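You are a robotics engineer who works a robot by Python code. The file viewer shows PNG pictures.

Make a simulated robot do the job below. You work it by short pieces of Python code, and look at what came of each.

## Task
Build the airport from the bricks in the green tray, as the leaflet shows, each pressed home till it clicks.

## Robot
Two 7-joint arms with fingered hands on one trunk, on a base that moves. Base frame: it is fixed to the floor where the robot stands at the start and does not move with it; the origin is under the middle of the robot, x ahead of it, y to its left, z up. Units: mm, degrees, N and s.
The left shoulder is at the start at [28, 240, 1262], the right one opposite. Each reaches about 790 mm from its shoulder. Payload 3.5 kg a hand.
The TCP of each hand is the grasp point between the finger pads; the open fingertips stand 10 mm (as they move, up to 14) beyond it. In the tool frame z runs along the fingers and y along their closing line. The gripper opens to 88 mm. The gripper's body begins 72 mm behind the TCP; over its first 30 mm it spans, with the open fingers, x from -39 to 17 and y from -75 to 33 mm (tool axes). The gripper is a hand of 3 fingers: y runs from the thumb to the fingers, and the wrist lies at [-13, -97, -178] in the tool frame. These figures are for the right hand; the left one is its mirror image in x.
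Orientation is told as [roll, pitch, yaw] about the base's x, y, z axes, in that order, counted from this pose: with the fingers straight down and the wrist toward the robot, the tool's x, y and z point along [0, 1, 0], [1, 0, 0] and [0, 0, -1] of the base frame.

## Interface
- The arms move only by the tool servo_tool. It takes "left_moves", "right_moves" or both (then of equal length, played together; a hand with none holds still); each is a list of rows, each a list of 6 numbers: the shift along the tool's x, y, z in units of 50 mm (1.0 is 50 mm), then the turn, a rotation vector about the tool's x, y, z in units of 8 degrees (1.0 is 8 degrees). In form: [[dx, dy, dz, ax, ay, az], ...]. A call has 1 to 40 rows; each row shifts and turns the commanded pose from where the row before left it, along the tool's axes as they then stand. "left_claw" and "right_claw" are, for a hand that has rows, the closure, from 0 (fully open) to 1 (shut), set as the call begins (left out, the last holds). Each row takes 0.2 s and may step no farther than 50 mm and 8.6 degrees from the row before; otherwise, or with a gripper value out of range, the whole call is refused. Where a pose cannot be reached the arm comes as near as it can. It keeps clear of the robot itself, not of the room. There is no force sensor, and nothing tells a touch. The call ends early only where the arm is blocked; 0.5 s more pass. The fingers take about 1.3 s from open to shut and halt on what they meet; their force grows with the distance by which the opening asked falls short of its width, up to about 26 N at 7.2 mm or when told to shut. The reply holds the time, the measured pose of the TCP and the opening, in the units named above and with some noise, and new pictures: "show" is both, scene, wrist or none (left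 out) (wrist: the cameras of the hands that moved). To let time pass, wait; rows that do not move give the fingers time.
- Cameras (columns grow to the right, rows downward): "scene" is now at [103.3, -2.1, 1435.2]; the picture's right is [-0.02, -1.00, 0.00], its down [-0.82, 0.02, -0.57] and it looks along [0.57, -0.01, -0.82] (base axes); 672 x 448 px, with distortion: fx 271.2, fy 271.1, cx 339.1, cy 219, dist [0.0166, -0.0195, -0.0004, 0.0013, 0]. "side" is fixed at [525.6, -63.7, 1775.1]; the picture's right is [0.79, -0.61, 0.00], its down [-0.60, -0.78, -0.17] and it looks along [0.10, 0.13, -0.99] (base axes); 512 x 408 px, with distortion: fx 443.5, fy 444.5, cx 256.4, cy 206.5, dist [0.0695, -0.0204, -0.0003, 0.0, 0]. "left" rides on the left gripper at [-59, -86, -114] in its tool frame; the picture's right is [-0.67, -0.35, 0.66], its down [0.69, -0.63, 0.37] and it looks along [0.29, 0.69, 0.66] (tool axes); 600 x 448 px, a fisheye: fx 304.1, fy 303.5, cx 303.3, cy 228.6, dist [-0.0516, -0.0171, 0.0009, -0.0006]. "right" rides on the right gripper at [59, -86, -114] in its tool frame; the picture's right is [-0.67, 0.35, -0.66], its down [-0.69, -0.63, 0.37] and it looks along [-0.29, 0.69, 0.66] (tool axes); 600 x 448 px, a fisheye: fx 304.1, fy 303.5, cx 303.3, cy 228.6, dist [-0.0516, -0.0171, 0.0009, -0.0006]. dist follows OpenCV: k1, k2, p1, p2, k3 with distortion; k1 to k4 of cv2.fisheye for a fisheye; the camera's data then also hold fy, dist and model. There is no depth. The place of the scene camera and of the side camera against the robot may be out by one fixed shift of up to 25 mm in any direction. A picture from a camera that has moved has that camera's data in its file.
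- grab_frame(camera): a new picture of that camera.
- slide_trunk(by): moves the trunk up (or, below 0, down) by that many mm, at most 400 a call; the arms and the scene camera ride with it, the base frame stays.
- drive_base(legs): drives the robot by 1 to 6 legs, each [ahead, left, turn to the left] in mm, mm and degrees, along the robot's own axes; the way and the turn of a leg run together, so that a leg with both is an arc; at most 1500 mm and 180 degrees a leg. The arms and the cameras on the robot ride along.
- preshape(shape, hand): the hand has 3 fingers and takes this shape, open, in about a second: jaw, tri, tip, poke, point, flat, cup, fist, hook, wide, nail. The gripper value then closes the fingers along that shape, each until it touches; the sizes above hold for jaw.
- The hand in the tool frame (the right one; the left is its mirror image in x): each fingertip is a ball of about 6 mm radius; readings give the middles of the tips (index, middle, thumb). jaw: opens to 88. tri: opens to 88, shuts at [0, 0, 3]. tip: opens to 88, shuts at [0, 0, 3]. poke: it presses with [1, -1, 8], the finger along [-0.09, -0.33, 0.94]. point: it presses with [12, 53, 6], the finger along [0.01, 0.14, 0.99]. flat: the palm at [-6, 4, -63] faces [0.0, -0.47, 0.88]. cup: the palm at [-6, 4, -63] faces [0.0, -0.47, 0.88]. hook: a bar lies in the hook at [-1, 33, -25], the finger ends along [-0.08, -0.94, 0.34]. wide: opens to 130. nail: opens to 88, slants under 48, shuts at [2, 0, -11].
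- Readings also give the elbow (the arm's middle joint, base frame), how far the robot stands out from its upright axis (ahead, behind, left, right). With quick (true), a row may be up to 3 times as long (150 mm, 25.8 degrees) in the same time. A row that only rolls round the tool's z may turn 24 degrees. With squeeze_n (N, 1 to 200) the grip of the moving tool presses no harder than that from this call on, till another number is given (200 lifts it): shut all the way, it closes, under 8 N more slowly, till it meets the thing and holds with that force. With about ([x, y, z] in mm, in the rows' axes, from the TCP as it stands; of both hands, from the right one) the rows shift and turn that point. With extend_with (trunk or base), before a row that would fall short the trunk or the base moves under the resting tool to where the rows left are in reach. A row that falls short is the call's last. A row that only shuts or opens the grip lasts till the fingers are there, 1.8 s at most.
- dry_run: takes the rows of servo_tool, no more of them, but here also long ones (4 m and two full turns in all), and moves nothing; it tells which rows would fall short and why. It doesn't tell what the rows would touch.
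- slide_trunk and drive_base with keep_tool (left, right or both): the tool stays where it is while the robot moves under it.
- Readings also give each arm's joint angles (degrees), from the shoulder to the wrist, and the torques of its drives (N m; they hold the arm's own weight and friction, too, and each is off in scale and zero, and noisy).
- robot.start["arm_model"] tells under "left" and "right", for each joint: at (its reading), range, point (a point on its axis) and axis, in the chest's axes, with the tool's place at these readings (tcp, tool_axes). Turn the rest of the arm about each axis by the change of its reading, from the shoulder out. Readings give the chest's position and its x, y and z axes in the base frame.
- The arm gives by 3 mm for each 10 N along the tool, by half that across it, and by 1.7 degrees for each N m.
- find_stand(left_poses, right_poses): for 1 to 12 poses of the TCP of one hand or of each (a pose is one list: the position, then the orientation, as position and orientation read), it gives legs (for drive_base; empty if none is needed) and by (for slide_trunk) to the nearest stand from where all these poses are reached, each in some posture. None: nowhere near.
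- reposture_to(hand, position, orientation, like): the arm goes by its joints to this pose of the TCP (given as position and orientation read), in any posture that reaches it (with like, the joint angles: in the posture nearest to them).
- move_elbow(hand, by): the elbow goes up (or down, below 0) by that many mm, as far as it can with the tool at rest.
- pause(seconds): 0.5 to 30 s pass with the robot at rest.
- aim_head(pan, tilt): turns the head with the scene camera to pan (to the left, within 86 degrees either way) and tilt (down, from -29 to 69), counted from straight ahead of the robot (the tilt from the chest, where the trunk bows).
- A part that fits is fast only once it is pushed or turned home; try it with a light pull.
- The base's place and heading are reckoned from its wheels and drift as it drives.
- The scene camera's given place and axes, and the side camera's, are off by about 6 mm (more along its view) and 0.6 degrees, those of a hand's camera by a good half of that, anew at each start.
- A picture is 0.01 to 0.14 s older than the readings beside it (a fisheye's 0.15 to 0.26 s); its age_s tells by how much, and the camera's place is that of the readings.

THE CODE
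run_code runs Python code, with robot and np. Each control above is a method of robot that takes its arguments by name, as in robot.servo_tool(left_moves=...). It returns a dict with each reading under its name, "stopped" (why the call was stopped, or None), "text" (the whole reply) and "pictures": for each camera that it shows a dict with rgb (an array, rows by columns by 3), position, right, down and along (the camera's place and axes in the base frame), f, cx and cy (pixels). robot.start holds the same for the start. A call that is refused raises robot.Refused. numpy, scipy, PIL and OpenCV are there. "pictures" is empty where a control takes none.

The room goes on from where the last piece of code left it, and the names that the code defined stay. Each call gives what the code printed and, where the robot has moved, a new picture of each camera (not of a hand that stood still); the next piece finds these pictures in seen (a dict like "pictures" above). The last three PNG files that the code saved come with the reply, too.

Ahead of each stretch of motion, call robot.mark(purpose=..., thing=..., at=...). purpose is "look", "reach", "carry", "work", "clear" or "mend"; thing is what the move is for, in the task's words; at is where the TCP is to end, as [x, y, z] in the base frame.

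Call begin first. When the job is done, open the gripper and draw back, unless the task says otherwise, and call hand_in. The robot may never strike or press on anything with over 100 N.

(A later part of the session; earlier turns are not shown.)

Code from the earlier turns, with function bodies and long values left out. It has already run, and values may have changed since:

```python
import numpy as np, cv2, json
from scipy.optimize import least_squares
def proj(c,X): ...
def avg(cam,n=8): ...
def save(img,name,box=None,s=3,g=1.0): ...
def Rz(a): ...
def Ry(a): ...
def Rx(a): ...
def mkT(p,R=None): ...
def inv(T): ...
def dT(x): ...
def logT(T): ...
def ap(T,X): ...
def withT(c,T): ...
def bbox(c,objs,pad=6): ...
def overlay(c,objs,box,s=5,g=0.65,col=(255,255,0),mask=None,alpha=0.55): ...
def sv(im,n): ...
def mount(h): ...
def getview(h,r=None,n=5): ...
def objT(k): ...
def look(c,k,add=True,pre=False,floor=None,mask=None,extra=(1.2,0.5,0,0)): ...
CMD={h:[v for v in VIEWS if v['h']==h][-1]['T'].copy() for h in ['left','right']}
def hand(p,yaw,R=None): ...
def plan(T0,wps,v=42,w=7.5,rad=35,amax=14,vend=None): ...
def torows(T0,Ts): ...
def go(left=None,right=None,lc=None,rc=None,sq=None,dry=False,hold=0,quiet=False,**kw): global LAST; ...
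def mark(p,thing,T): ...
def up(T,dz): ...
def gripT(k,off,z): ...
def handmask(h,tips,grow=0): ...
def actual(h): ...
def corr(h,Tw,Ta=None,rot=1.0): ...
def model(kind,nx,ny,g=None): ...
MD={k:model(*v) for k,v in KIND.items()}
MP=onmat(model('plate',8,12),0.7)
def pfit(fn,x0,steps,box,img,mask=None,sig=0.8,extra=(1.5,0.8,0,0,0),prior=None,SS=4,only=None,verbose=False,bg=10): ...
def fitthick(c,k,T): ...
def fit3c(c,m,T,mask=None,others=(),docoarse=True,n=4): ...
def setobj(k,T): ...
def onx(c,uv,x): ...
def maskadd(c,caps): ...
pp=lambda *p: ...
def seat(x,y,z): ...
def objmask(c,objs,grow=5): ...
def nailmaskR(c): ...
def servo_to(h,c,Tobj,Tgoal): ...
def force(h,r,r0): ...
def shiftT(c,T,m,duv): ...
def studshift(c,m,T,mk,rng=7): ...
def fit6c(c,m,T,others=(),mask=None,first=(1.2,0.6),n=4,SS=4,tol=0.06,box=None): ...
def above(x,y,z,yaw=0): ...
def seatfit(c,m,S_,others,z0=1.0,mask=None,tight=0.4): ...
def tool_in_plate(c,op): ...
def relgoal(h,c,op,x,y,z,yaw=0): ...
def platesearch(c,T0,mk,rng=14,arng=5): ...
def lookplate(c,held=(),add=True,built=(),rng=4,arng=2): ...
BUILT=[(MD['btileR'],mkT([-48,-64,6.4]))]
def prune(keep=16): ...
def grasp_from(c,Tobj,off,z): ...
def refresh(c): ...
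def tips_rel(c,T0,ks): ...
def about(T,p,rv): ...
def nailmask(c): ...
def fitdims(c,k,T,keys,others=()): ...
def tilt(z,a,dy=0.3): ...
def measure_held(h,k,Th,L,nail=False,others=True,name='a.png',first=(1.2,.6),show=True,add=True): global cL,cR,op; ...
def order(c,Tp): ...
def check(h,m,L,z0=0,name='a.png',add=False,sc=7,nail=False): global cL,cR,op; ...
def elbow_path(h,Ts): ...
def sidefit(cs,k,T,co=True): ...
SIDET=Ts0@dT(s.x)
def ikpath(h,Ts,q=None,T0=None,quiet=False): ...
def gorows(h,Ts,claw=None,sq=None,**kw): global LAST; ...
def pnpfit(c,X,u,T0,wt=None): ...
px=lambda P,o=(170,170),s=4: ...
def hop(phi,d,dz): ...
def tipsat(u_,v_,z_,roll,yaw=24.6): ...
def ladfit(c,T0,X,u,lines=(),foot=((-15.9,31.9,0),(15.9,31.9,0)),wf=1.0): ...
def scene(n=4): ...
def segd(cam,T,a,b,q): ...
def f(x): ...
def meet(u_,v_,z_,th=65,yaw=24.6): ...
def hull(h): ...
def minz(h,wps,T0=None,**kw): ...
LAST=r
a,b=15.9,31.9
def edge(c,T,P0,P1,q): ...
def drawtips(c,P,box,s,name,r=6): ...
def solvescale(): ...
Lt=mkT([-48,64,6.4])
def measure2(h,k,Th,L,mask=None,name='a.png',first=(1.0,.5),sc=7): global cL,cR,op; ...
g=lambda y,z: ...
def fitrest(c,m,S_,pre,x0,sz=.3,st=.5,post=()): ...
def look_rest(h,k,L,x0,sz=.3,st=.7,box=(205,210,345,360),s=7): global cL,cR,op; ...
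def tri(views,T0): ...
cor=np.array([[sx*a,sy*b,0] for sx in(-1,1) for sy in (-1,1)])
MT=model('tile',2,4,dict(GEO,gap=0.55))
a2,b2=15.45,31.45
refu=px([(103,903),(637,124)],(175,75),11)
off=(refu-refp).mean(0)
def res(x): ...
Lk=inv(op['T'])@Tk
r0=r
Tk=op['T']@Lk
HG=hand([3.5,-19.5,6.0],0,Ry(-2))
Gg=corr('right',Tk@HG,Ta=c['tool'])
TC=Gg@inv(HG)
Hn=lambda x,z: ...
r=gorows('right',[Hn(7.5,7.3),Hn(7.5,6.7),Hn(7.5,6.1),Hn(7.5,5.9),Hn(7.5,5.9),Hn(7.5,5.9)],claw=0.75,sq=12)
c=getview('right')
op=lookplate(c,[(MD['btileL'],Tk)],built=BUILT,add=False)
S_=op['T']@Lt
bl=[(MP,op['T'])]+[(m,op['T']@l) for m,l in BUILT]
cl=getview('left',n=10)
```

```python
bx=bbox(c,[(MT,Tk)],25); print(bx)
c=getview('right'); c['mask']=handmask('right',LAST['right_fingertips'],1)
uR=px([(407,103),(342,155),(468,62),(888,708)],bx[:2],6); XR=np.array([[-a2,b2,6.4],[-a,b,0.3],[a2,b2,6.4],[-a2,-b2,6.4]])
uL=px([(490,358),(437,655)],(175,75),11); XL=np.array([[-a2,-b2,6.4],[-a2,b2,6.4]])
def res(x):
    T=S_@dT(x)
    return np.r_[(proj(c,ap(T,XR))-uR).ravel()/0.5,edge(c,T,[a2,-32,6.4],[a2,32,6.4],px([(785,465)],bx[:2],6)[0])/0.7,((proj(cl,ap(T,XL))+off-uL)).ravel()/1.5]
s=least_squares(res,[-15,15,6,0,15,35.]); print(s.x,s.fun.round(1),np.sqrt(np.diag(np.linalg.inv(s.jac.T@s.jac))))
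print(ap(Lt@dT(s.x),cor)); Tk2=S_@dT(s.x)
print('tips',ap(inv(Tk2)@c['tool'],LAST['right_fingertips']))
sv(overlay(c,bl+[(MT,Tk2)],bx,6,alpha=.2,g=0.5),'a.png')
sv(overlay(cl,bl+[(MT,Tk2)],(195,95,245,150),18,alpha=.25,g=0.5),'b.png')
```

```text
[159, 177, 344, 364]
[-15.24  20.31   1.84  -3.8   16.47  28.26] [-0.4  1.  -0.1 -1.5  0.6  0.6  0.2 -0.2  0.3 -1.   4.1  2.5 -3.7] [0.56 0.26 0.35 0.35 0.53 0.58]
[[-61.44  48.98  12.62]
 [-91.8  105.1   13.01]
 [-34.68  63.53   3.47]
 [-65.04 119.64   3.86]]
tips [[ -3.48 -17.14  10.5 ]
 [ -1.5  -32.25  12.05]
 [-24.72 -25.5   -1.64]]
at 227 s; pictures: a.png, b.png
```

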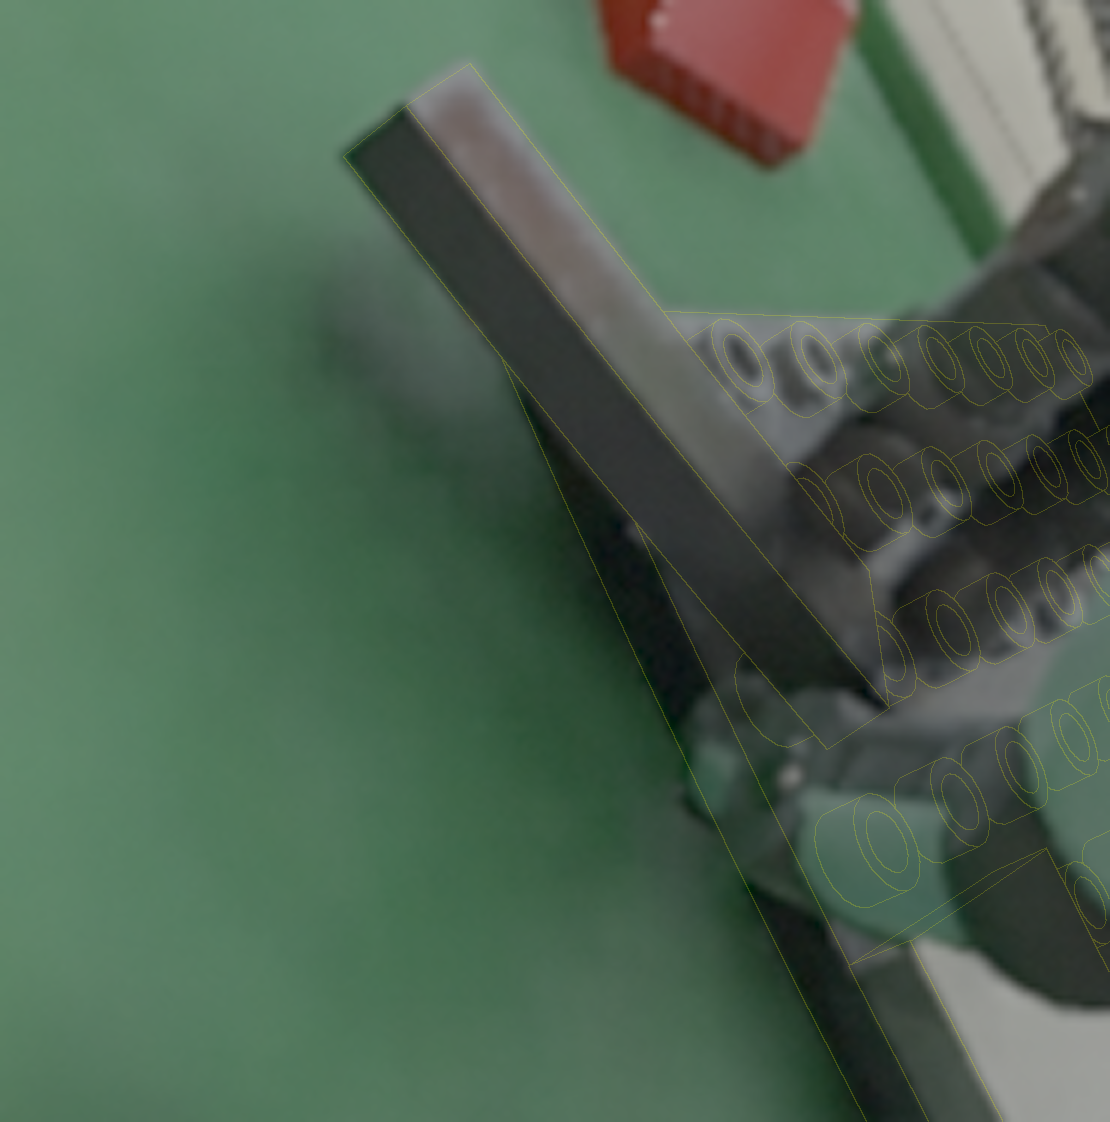

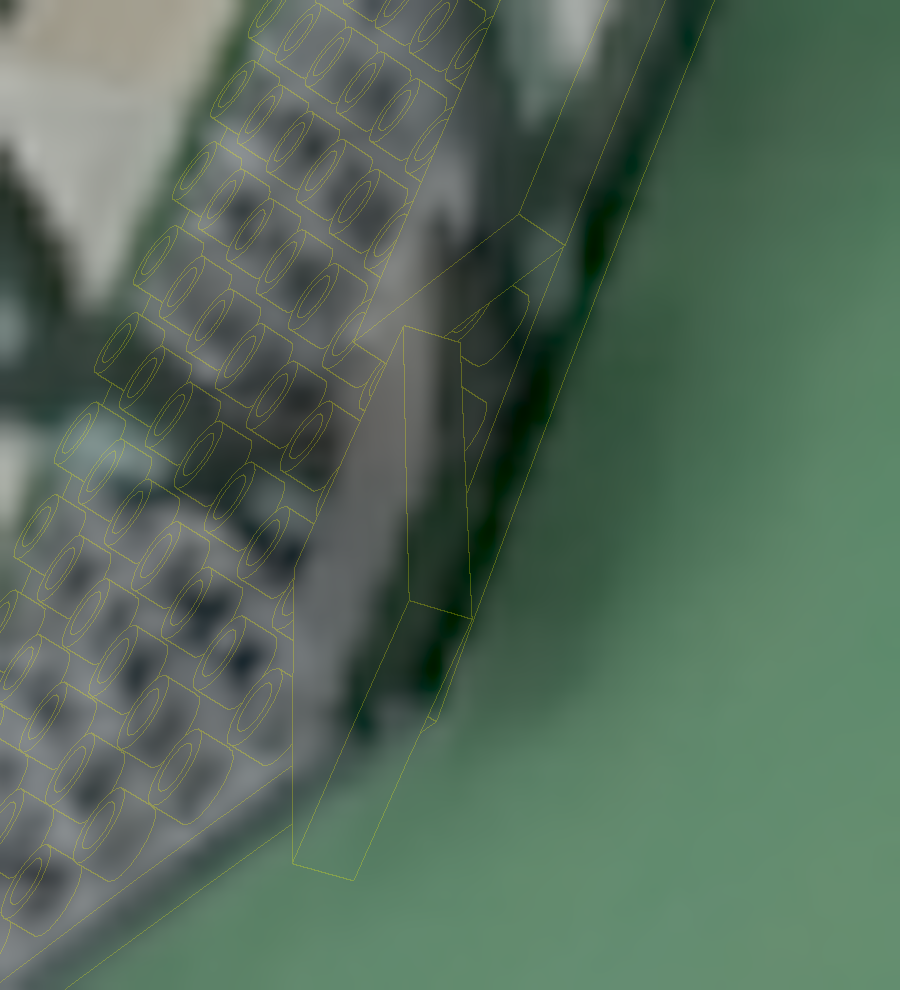

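```python
uL=px([(433,210),(425,470),(338,725)],(195,95),18); XL=np.array([[-a2,-b2,6.4],[-a2,b2,6.4],[a2,b2,6.4]])
def res(x):
    T=S_@dT(x)
    return np.r_[(proj(c,ap(T,XR))-uR).ravel()/0.5,edge(c,T,[a2,-32,6.4],[a2,32,6.4],px([(785,465)],bx[:2],6)[0])/0.7,((proj(cl,ap(T,XL))+off-uL)).ravel()/1.2]
s=least_squares(res,[-15,15,10,0,20,35.]); print(s.x,s.fun.round(1),np.sqrt(np.diag(np.linalg.inv(s.jac.T@s.jac))))
print(ap(Lt@dT(s.x),cor)); Tk2=S_@dT(s.x)
print('tips',ap(inv(Tk2)@c['tool'],LAST['right_fingertips']))
oG=fit6c(c,MT,Tk2,others=bl,first=(0.6,)); print(logT(inv(S_)@oG['T']),oG['sd'],oG['rms']); print(ap(inv(op['T'])@oG['T'],cor))
sv(overlay(c,bl+[(MT,Tk2)],bx,6,alpha=.2,g=0.5),'a.png')
sv(overlay(cl,bl+[(MT,Tk2)],(195,95,245,150),18,alpha=.25,g=0.5),'b.png')
sd_=withT(avg('side'),SIDET); sv(overlay(sd_,bl+[(MT,Tk2)],(285,150,365,220),12,alpha=.2,g=0.5),'c.png')
```

```text
[-17.89  19.32   3.36  -3.16  17.03  29.81] [-0.   0.9 -0.5 -1.3 -1.1 -2.   2.5  2.9  0.5 -0.6  5.   0.1  4.8 -1.2  5.5] [0.52 0.24 0.32 0.34 0.51 0.55]
[[-63.15  48.    13.69]
 [-94.88 103.33  15.16]
 [-36.89  63.32   4.35]
 [-68.62 118.64   5.82]]
tips [[ -0.94 -17.43  10.01]
 [  0.6  -32.58  11.7 ]
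 [-22.33 -25.29  -2.2 ]]
[-19.11  18.76   4.37  -3.43  16.32  29.4 ] [0.16 0.04 0.44 0.16 0.56 0.08] 2.5850273179190166
[[-64.65  47.44  14.82]
 [-96.05 102.97  15.75]
 [-38.17  62.56   5.8 ]
 [-69.57 118.09   6.73]]
at 227 s; pictures: a.png, b.png, c.png
```

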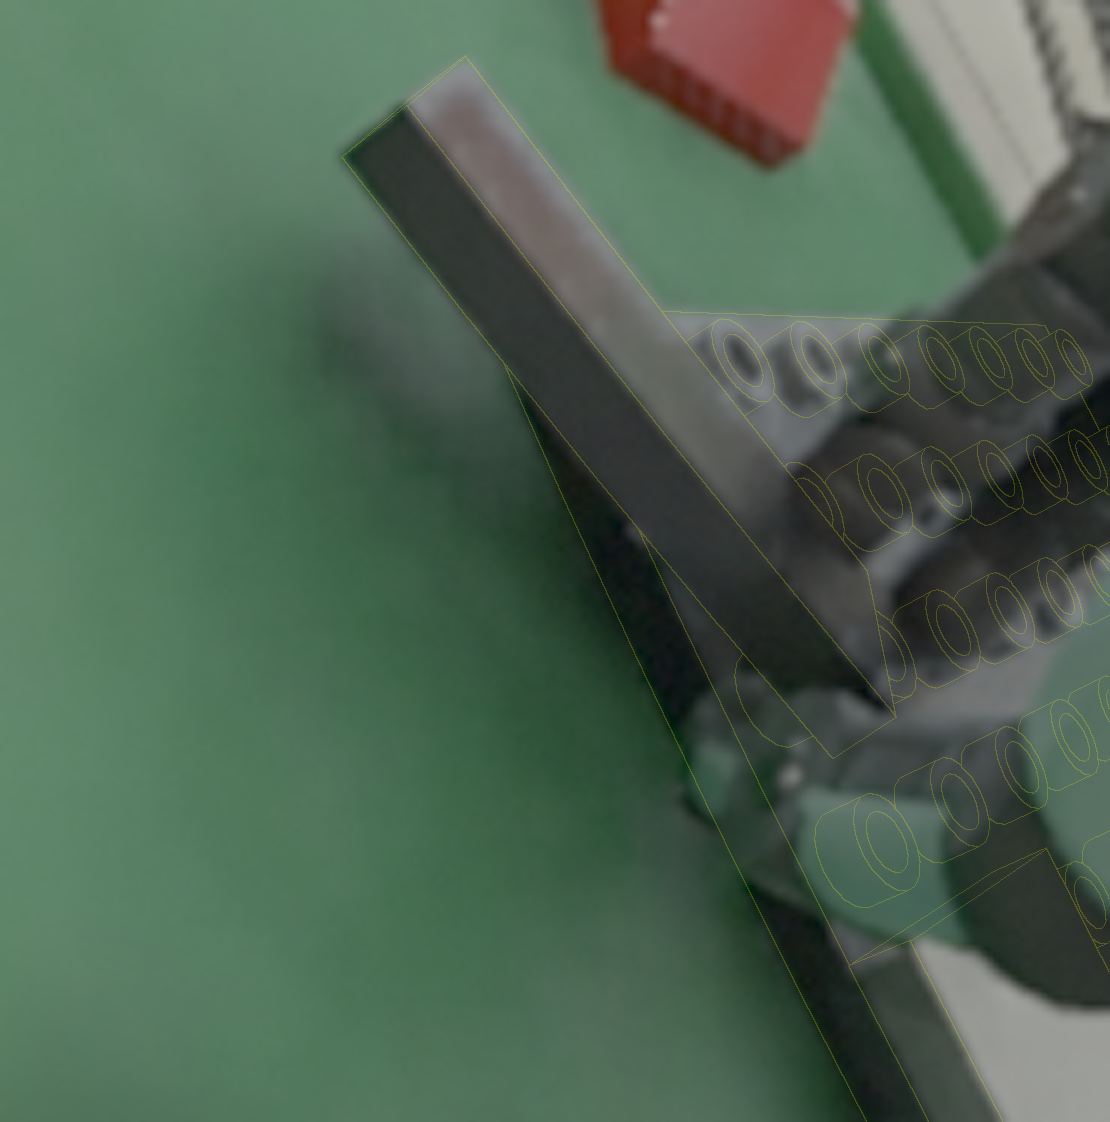

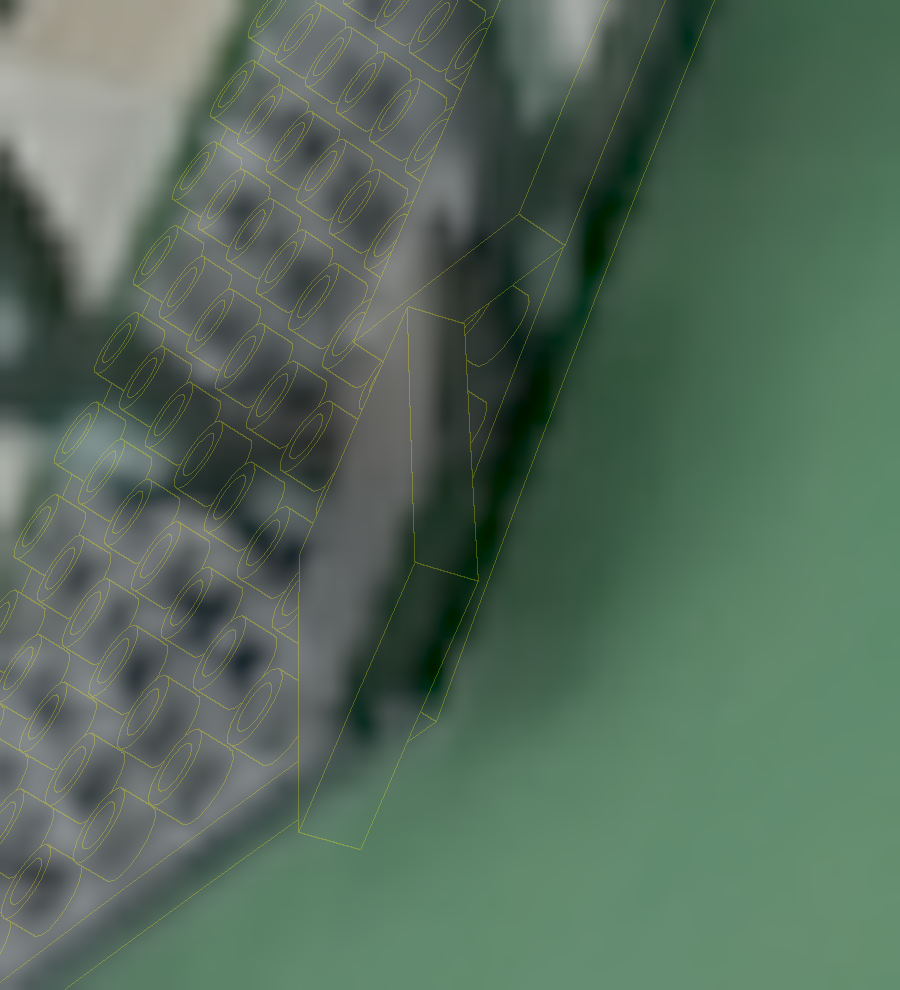

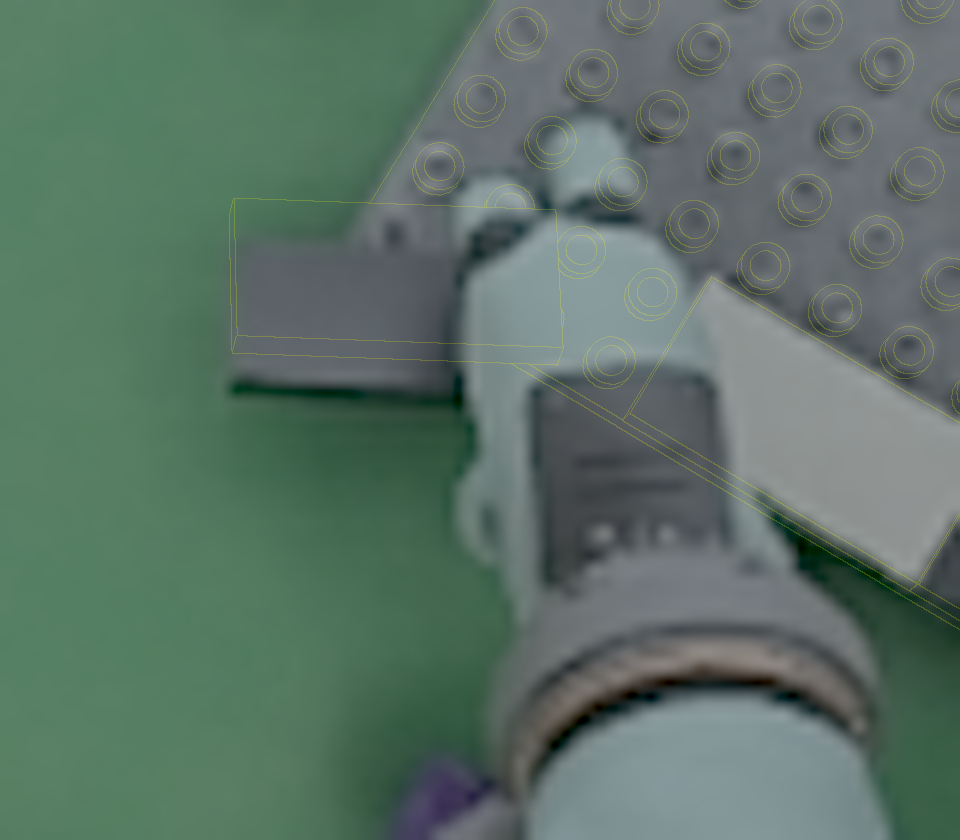

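```python
uS=px([(238,243),(233,372),(231,393)],(285,150),12); XS=np.array([[a2,b2,6.4],[-a2,b2,6.4],[-a,b,0]])
def res(x):
    T=S_@dT(x)
    return np.r_[(proj(c,ap(T,XR[:3]))-uR[:3]).ravel()/0.5,edge(c,T,[a2,-32,6.4],[a2,32,6.4],px([(785,465)],bx[:2],6)[0])/0.7,edge(c,T,[-a2,-32,6.4],[-a2,32,6.4],uR[3])/0.5,((proj(cl,ap(T,XL))+off-uL)).ravel()/1.0,((proj(sd_,ap(T,XS))-uS)*np.array([1,.5,.7])[:,None]).ravel()/0.5]
s=least_squares(res,[-22,15,10,0,20,30.]); print(s.x,s.fun.round(1),np.sqrt(np.diag(np.linalg.inv(s.jac.T@s.jac))))
print(ap(Lt@dT(s.x),cor)); Tk2=S_@dT(s.x)
print('tips',ap(inv(Tk2)@c['tool'],LAST['right_fingertips']))
sv(overlay(c,bl+[(MT,Tk2)],bx,6,alpha=.2,g=0.5),'a.png')
sv(overlay(cl,bl+[(MT,Tk2)],(195,95,245,150),18,alpha=.25,g=0.5),'b.png')
```

```text
[-26.63  13.88   9.06  -3.72  18.21  28.78] [ 1.1  0.5 -1.5 -0.4  0.4 -0.2  0.7 -0.5  0.3  0.2  1.1 -0.1 -0.4  0.9  0.1 -0.3  0.5  0.5  0.2  0.5] [0.64 0.4  0.43 0.33 0.47 0.51]
[[ -72.4    42.6    19.95]
 [-103.2    98.46   20.99]
 [ -46.05   57.31    9.93]
 [ -76.85  113.17   10.97]]
tips [[ 10.72 -17.01   7.78]
 [ 12.49 -32.13   9.49]
 [-10.25 -25.24  -4.91]]
at 227 s; pictures: a.png, b.png
```

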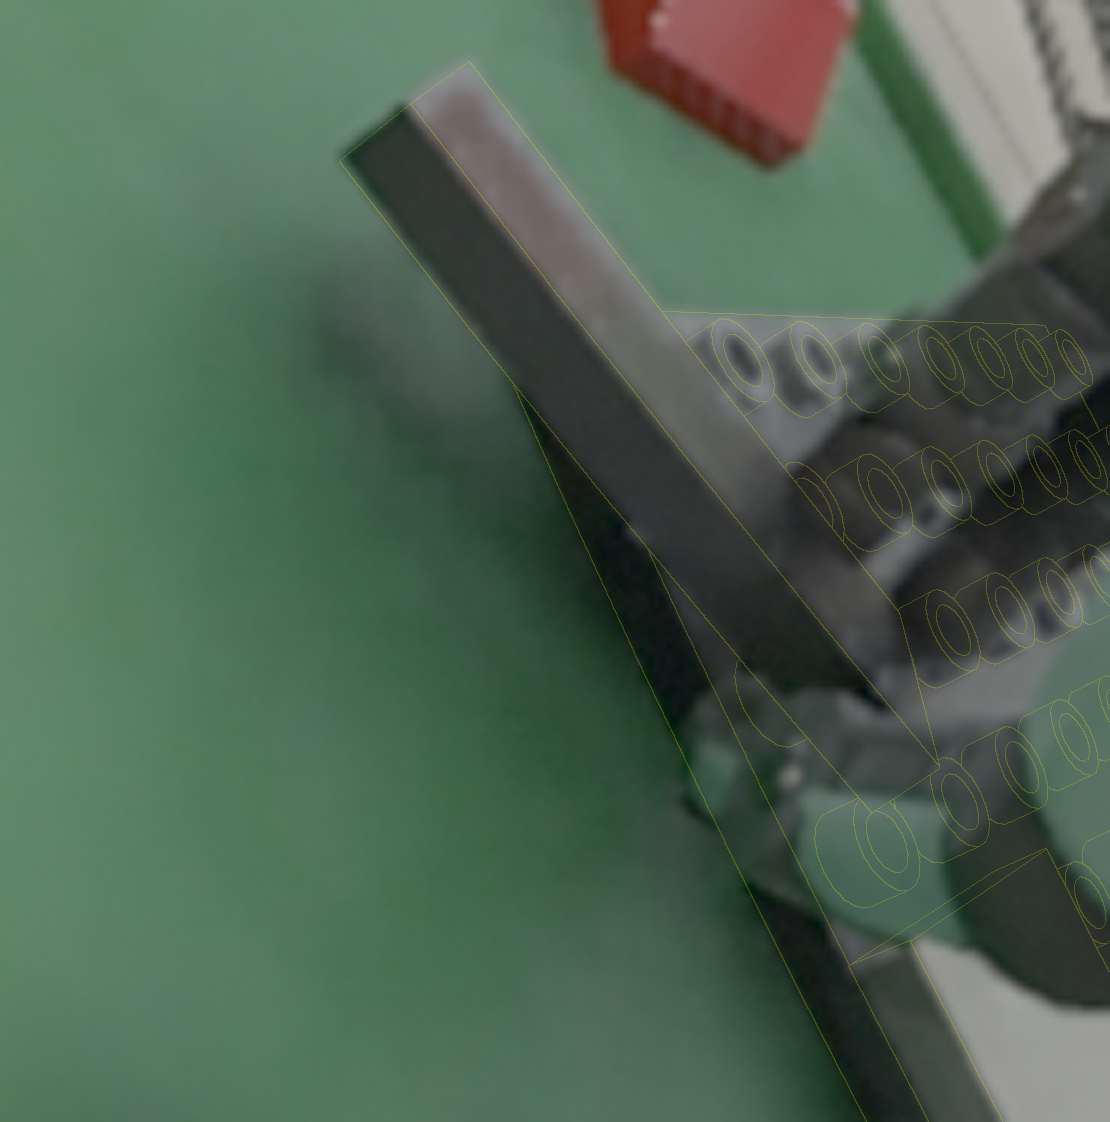

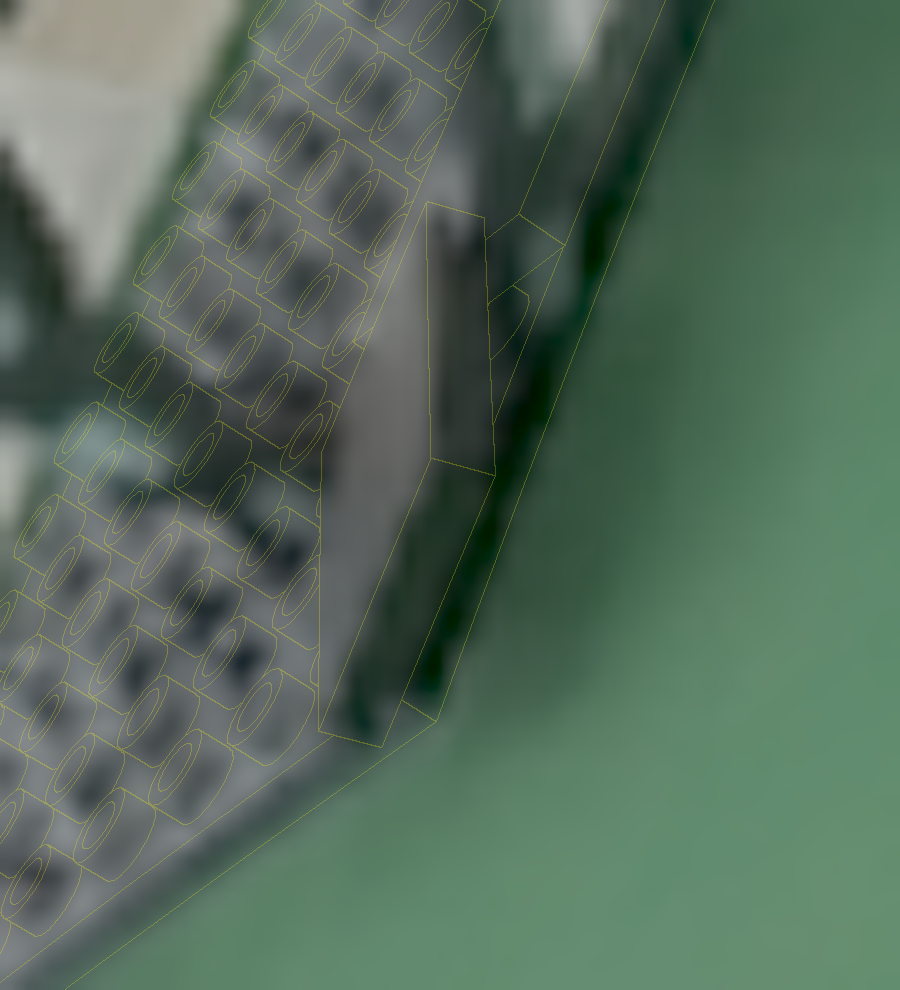

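```python
for roll in (0,-8,-14):
    GLg=Tk2@hand([0.8,19.5,6.0],0,Rx(roll))
    HL=hull('left'); HR=hull('right'); A=ap(GLg,HL[:,:3]); B=ap(c['tool'],HR[:,:3])
    D=np.linalg.norm(A[:,None]-B[None],axis=2)-HL[:,3][:,None]-HR[:,3][None]; i,j=np.unravel_index(D.argmin(),D.shape)
    print(roll,'clear',D.min().round(1),HL[i],HR[j],'wrist',ap(inv(op['T'])@GLg,np.array([13,-97,-178.])),'camL in R',ap(inv(c['tool'])@GLg,np.array([-59,-86,-114.])),'camR in L',ap(inv(GLg)@c['tool'],np.array([59,-86,-114.])),'wristL in R',ap(inv(c['tool'])@GLg,np.array([13,-97,-178.])))
    ikpath('left',[up(CMD['left'],40),GLg@mkT([30,0,-70]),GLg])
```

```text
0 clear 31.1 [ -59.  -86. -114.   22.] [ -39.   33. -102.    0.] wrist [-117.89   87.32  220.9 ] camL in R [ -24.01    3.26 -143.3 ] camR in L [  10.16 -143.46  -26.65] wristL in R [  40.16   42.64 -204.39]
left q [-63. 144.  49. 122.  69. -34. 124.] e 207.8 max 207.8 elbow uvz [ 432.   75. 1286.] wrist [ 561.  -98. 1096.]
-8 clear 33.4 [-12.  57.   9.   0.] [12. 57.  9.  0.] wrist [-130.79  108.41  217.94] camL in R [  -8.6     9.66 -149.8 ] camR in L [   6.36 -143.46  -27.8 ] wristL in R [  65.     43.64 -203.  ]
left q [  76.    6.  -19.    5. -161.   87.  169.] e 130.2 max 137.8 elbow uvz [ 553. -175. 1078.] wrist [ 814. -206.  963.]
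-14 clear 31.9 [-12.  57.   9.   0.] [12. 57.  9.  0.] wrist [-140.89  123.52  213.59] camL in R [   3.7   13.6 -153.5] camR in L [   3.41 -143.46  -28.31] wristL in R [  83.45   42.97 -200.17]
left q [  35.   12.   -4.   70. -161.   89.  169.] e 133.9 max 133.9 elbow uvz [429. -78. 915.] wrist [ 714. -117.  920.]
at 227 s; pictures: none, as the robot has not moved
```

```python
G0=CMD['right']
mark('mend','black tile',up(G0,14))
r=gorows('right',[up(G0,z) for z in (0.5,2,4,6.5,9,11.5,14,14,14)],claw=1.0,sq=7); print(force('right',r,r0))
c=getview('right'); save(c['rgb'],'a.png',(180,160,360,365),5,0.45)
cl=getview('left',n=10); save(cl['rgb'],'b.png',(175,75,255,165),11,0.5)
sd_=withT(avg('side'),SIDET); save(sd_['rgb'],'c.png',(285,150,365,220),12,0.5)
```

```text
right t 229.4 stop None pos [795.2, 17.3, 794.9] err [-1.84 -0.7   3.63] w 0.0 tips [[4.8, 2.6, 2.9], [-8.4, 1.0, 2.4], [0.2, 1.2, 0.7]] tq [11.61, 0.3, 1.82, 3.43, -0.26, -0.07, -0.03]
[-0.55 -0.77  0.19]
at 229 s; pictures: scene, right, side, a.png, b.png, c.png
```

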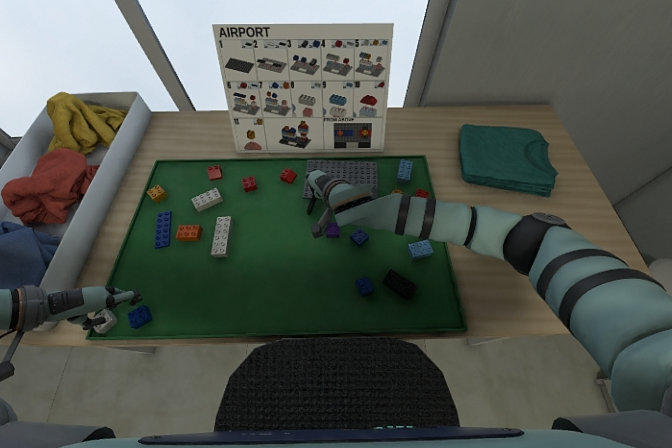

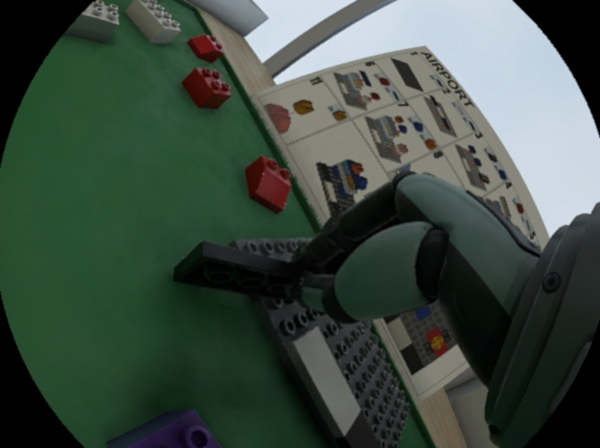

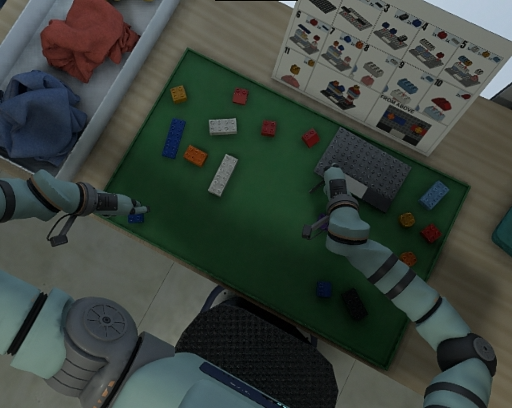

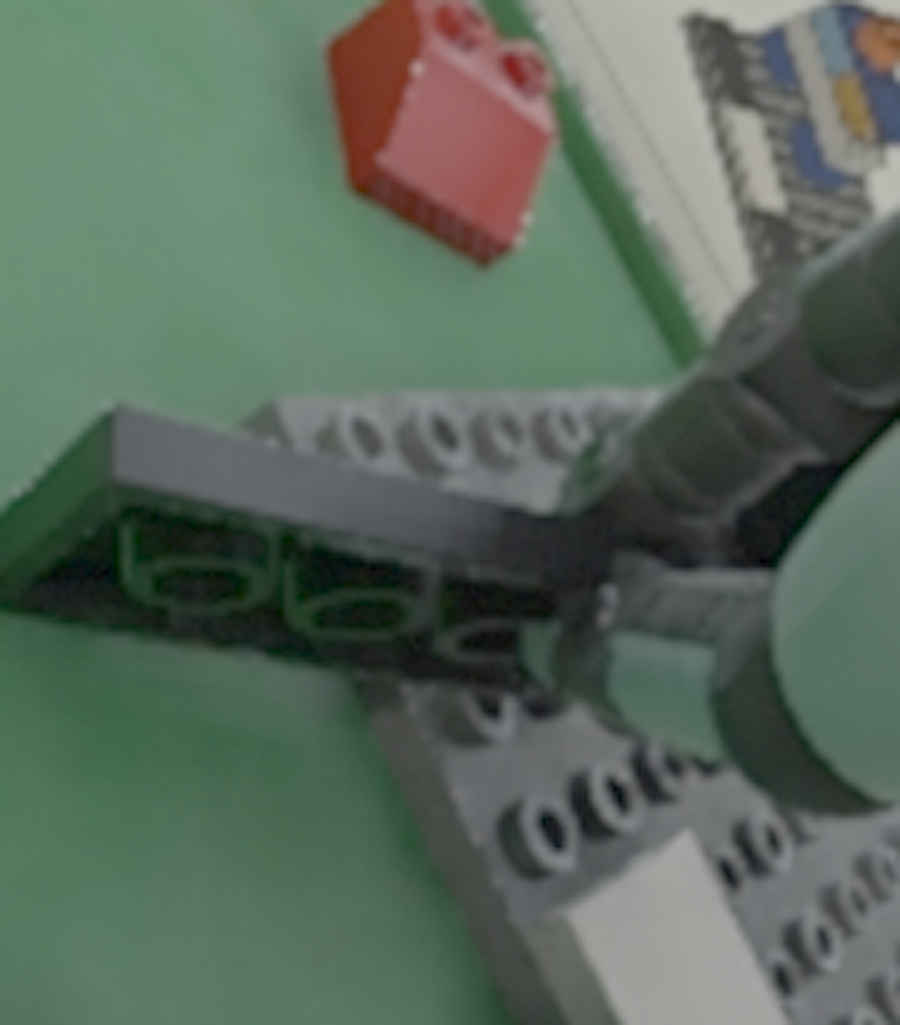

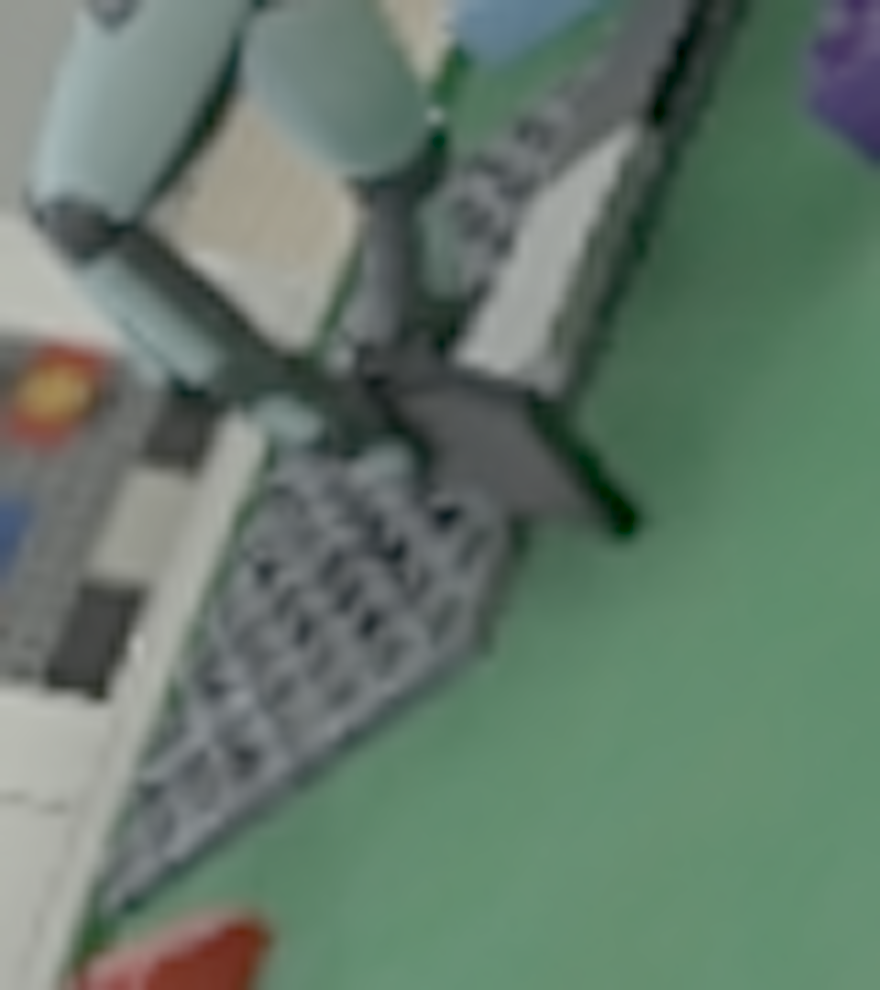

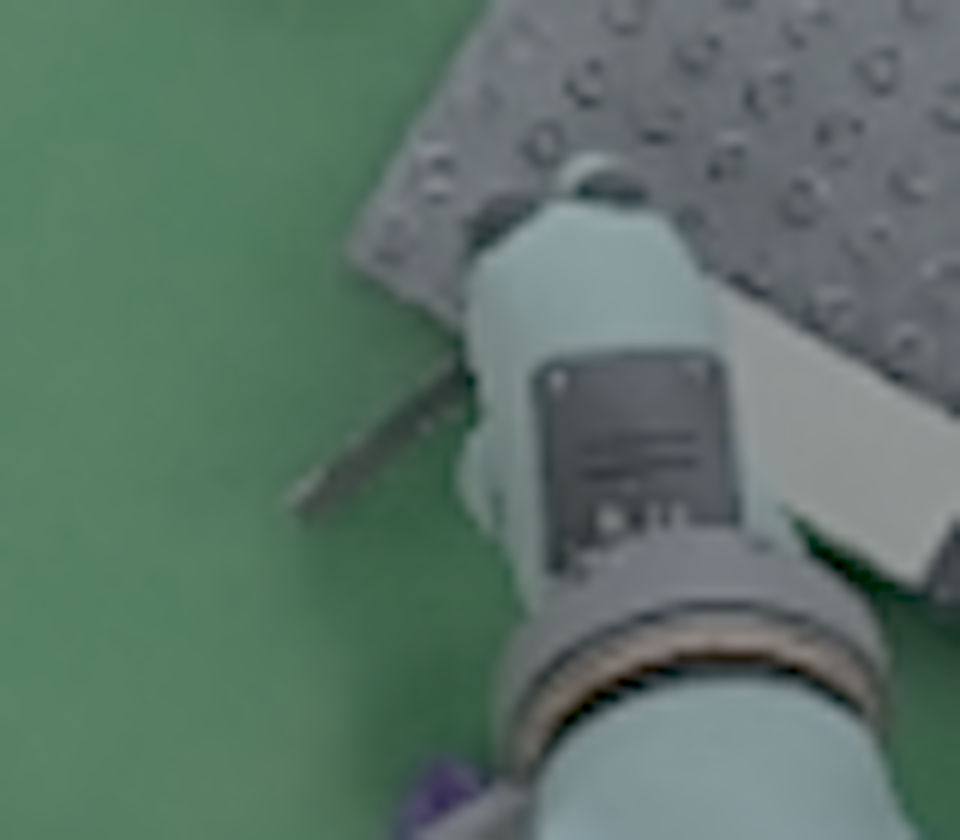

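```python
c['mask']=handmask('right',LAST['right_fingertips'],1)
save(c['rgb'],'c.png',(165,225,335,315),7,0.4)
mk=c['mask'].copy(); mk[235:300,165:310]=False
op=fit6c(c,MP,objT('plate'),mask=mk&objmask(c,bl[1:],6),first=(1.5,1,.5)); print(logT(op['T']),op['rms']); S_=op['T']@Lt; bl=[(MP,op['T'])]+[(m,op['T']@l) for m,l in BUILT]
uR=np.r_[px([(116,408),(113,485)],(180,160),5),[[174,279]]]; XR=np.array([[-a2,b2,6.4],[-a,b,0.2],[a,b,0.2]])
uL=px([(527,402),(612,535),(385,392)],(175,75),11); XL=np.array([[-a2,b2,6.4],[a2,b2,6.4],[-a2,-b2,6.4]])
uS=px([(283,500),(303,522)],(285,150),12); XS=np.array([[-a2,b2,6.4],[-a,b,0]])
def res(x):
    T=S_@dT(x)
    return np.r_[(proj(c,ap(T,XR))-uR).ravel()/0.5,edge(c,T,[-a2,-32,6.4],[-a2,32,6.4],px([(555,515)],(180,160),5)[0])/0.5,edge(c,T,[a,-32,0],[a,32,0],px([(350,668)],(180,160),5)[0])/0.7,((proj(cl,ap(T,XL))+off-uL)).ravel()/1.0,((proj(sd_,ap(T,XS))-uS)).ravel()/0.6]
x0=logT(mkT([-35,5,15],Rz(65)@Ry(80)))
s=least_squares(res,x0); print(s.x,s.fun.round(1))
print(ap(Lt@dT(s.x),cor)); Tk2=S_@dT(s.x)
print('tips',ap(inv(Tk2)@c['tool'],LAST['right_fingertips']))
sv(overlay(c,[(MT,Tk2)],(165,225,335,315),7,alpha=.3,g=0.4),'a.png')
sv(overlay(cl,[(MT,Tk2)],(195,95,245,150),18,alpha=.25,g=0.5),'b.png')
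```

```text
[874.61 -13.37 766.61  -0.15  -0.05  21.1 ] 4.837890685488778
[-36.06   2.23  13.97 -53.54  61.56  46.39] [ 0.9  0.7 -0.6 -0.5 -0.  -0.3  0.5 -0.4  3.1 -2.1  5.  -1.8 -3.8 -0.7 -1.1 -2.6 -1.4 -1.7]
[[ -60.04   52.24   42.68]
 [-116.98   77.25   28.44]
 [ -51.13   55.22   12.3 ]
 [-108.07   80.23   -1.94]]
tips [[ -0.48 -22.05   6.02]
 [ -0.87 -32.34  -2.41]
 [ -2.6  -25.14   2.29]]
at 229 s; pictures: c.png, a.png, b.png
```

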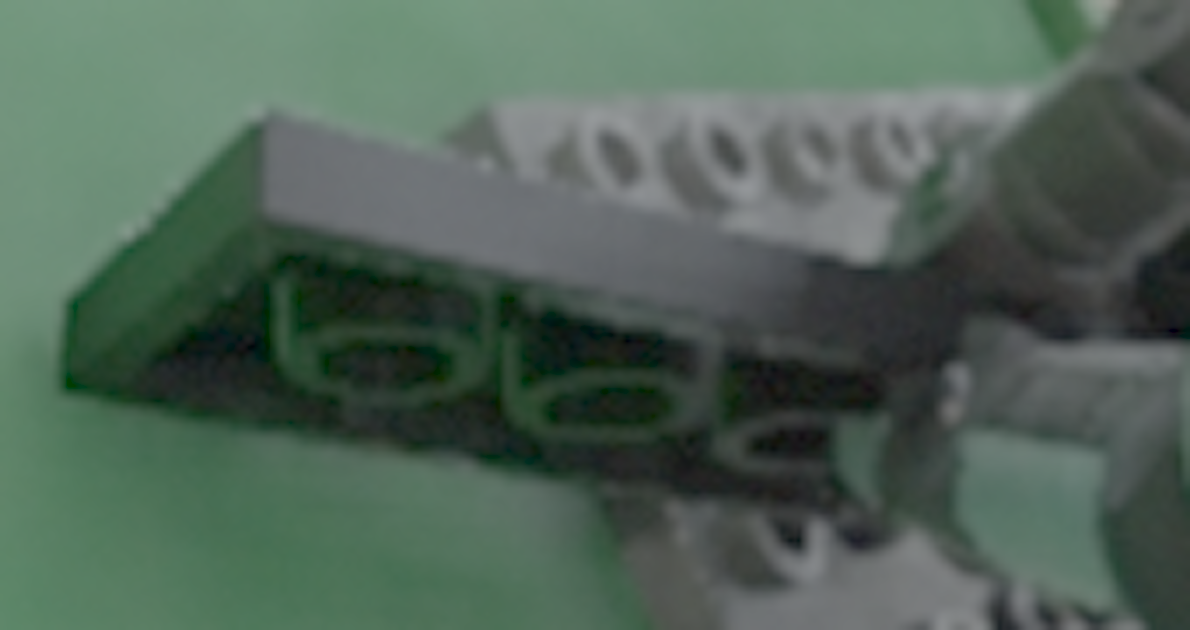

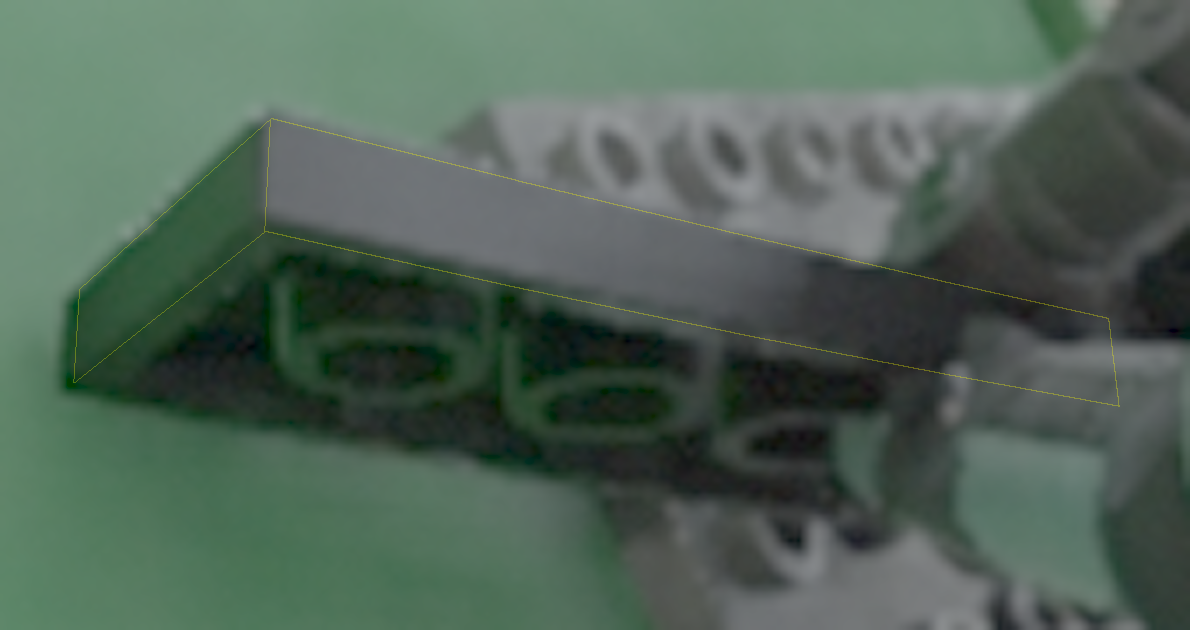

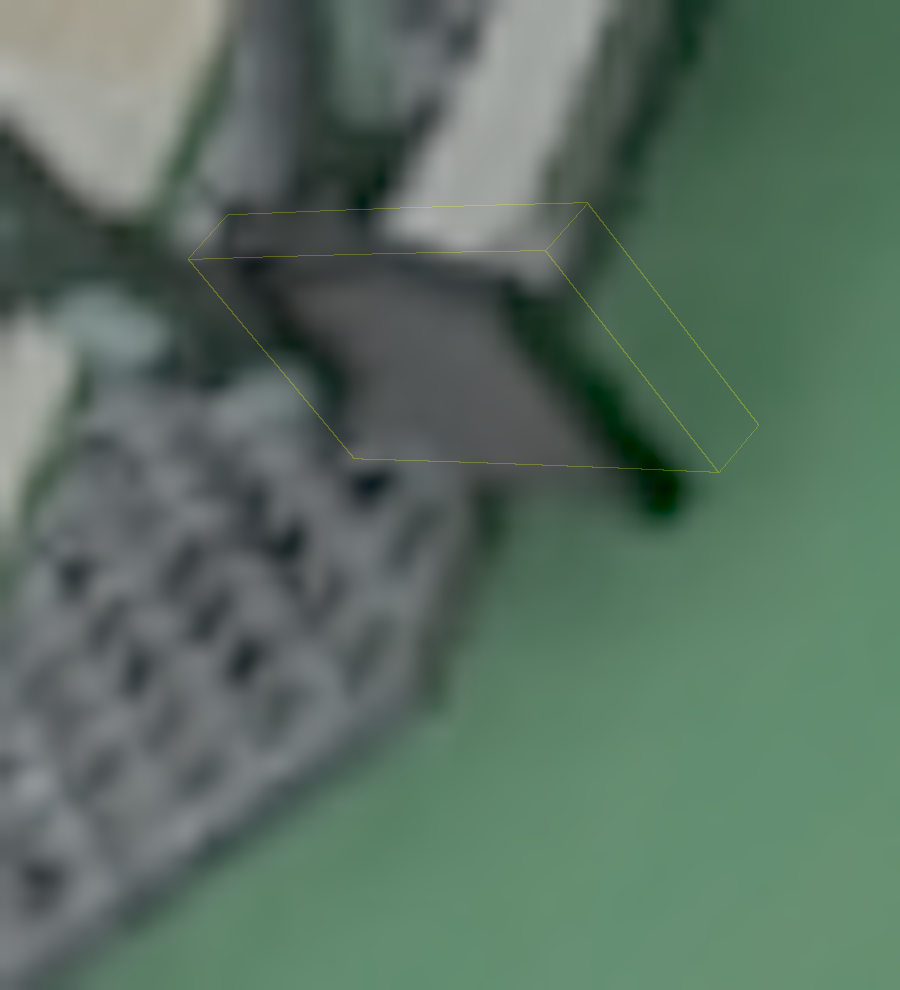

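```python
c=getview('right'); c['mask']=handmask('right',LAST['right_fingertips'],1)
cl=getview('left',n=10); sd_=withT(avg('side'),SIDET)
sv(overlay(c,[(MT,Tk2)],(165,225,335,315),7,alpha=.3,g=0.4),'a.png')
sv(overlay(cl,[(MT,Tk2)]+bl[:1],(195,95,245,150),18,alpha=.15,g=0.5),'b.png')
sv(overlay(sd_,[(MT,Tk2)],(295,160,345,210),18,alpha=.2,g=0.5),'c.png')
print(off,refu-proj(cl,ap(op['T'],np.array([[63.6,95.6,6.4],[-63.5,-31.5,12.8]]))))
```

```text
[0.69 0.6 ] [[ 0.37 -0.59]
 [ 0.31  0.57]]
at 229 s; pictures: a.png, b.png, c.png
```

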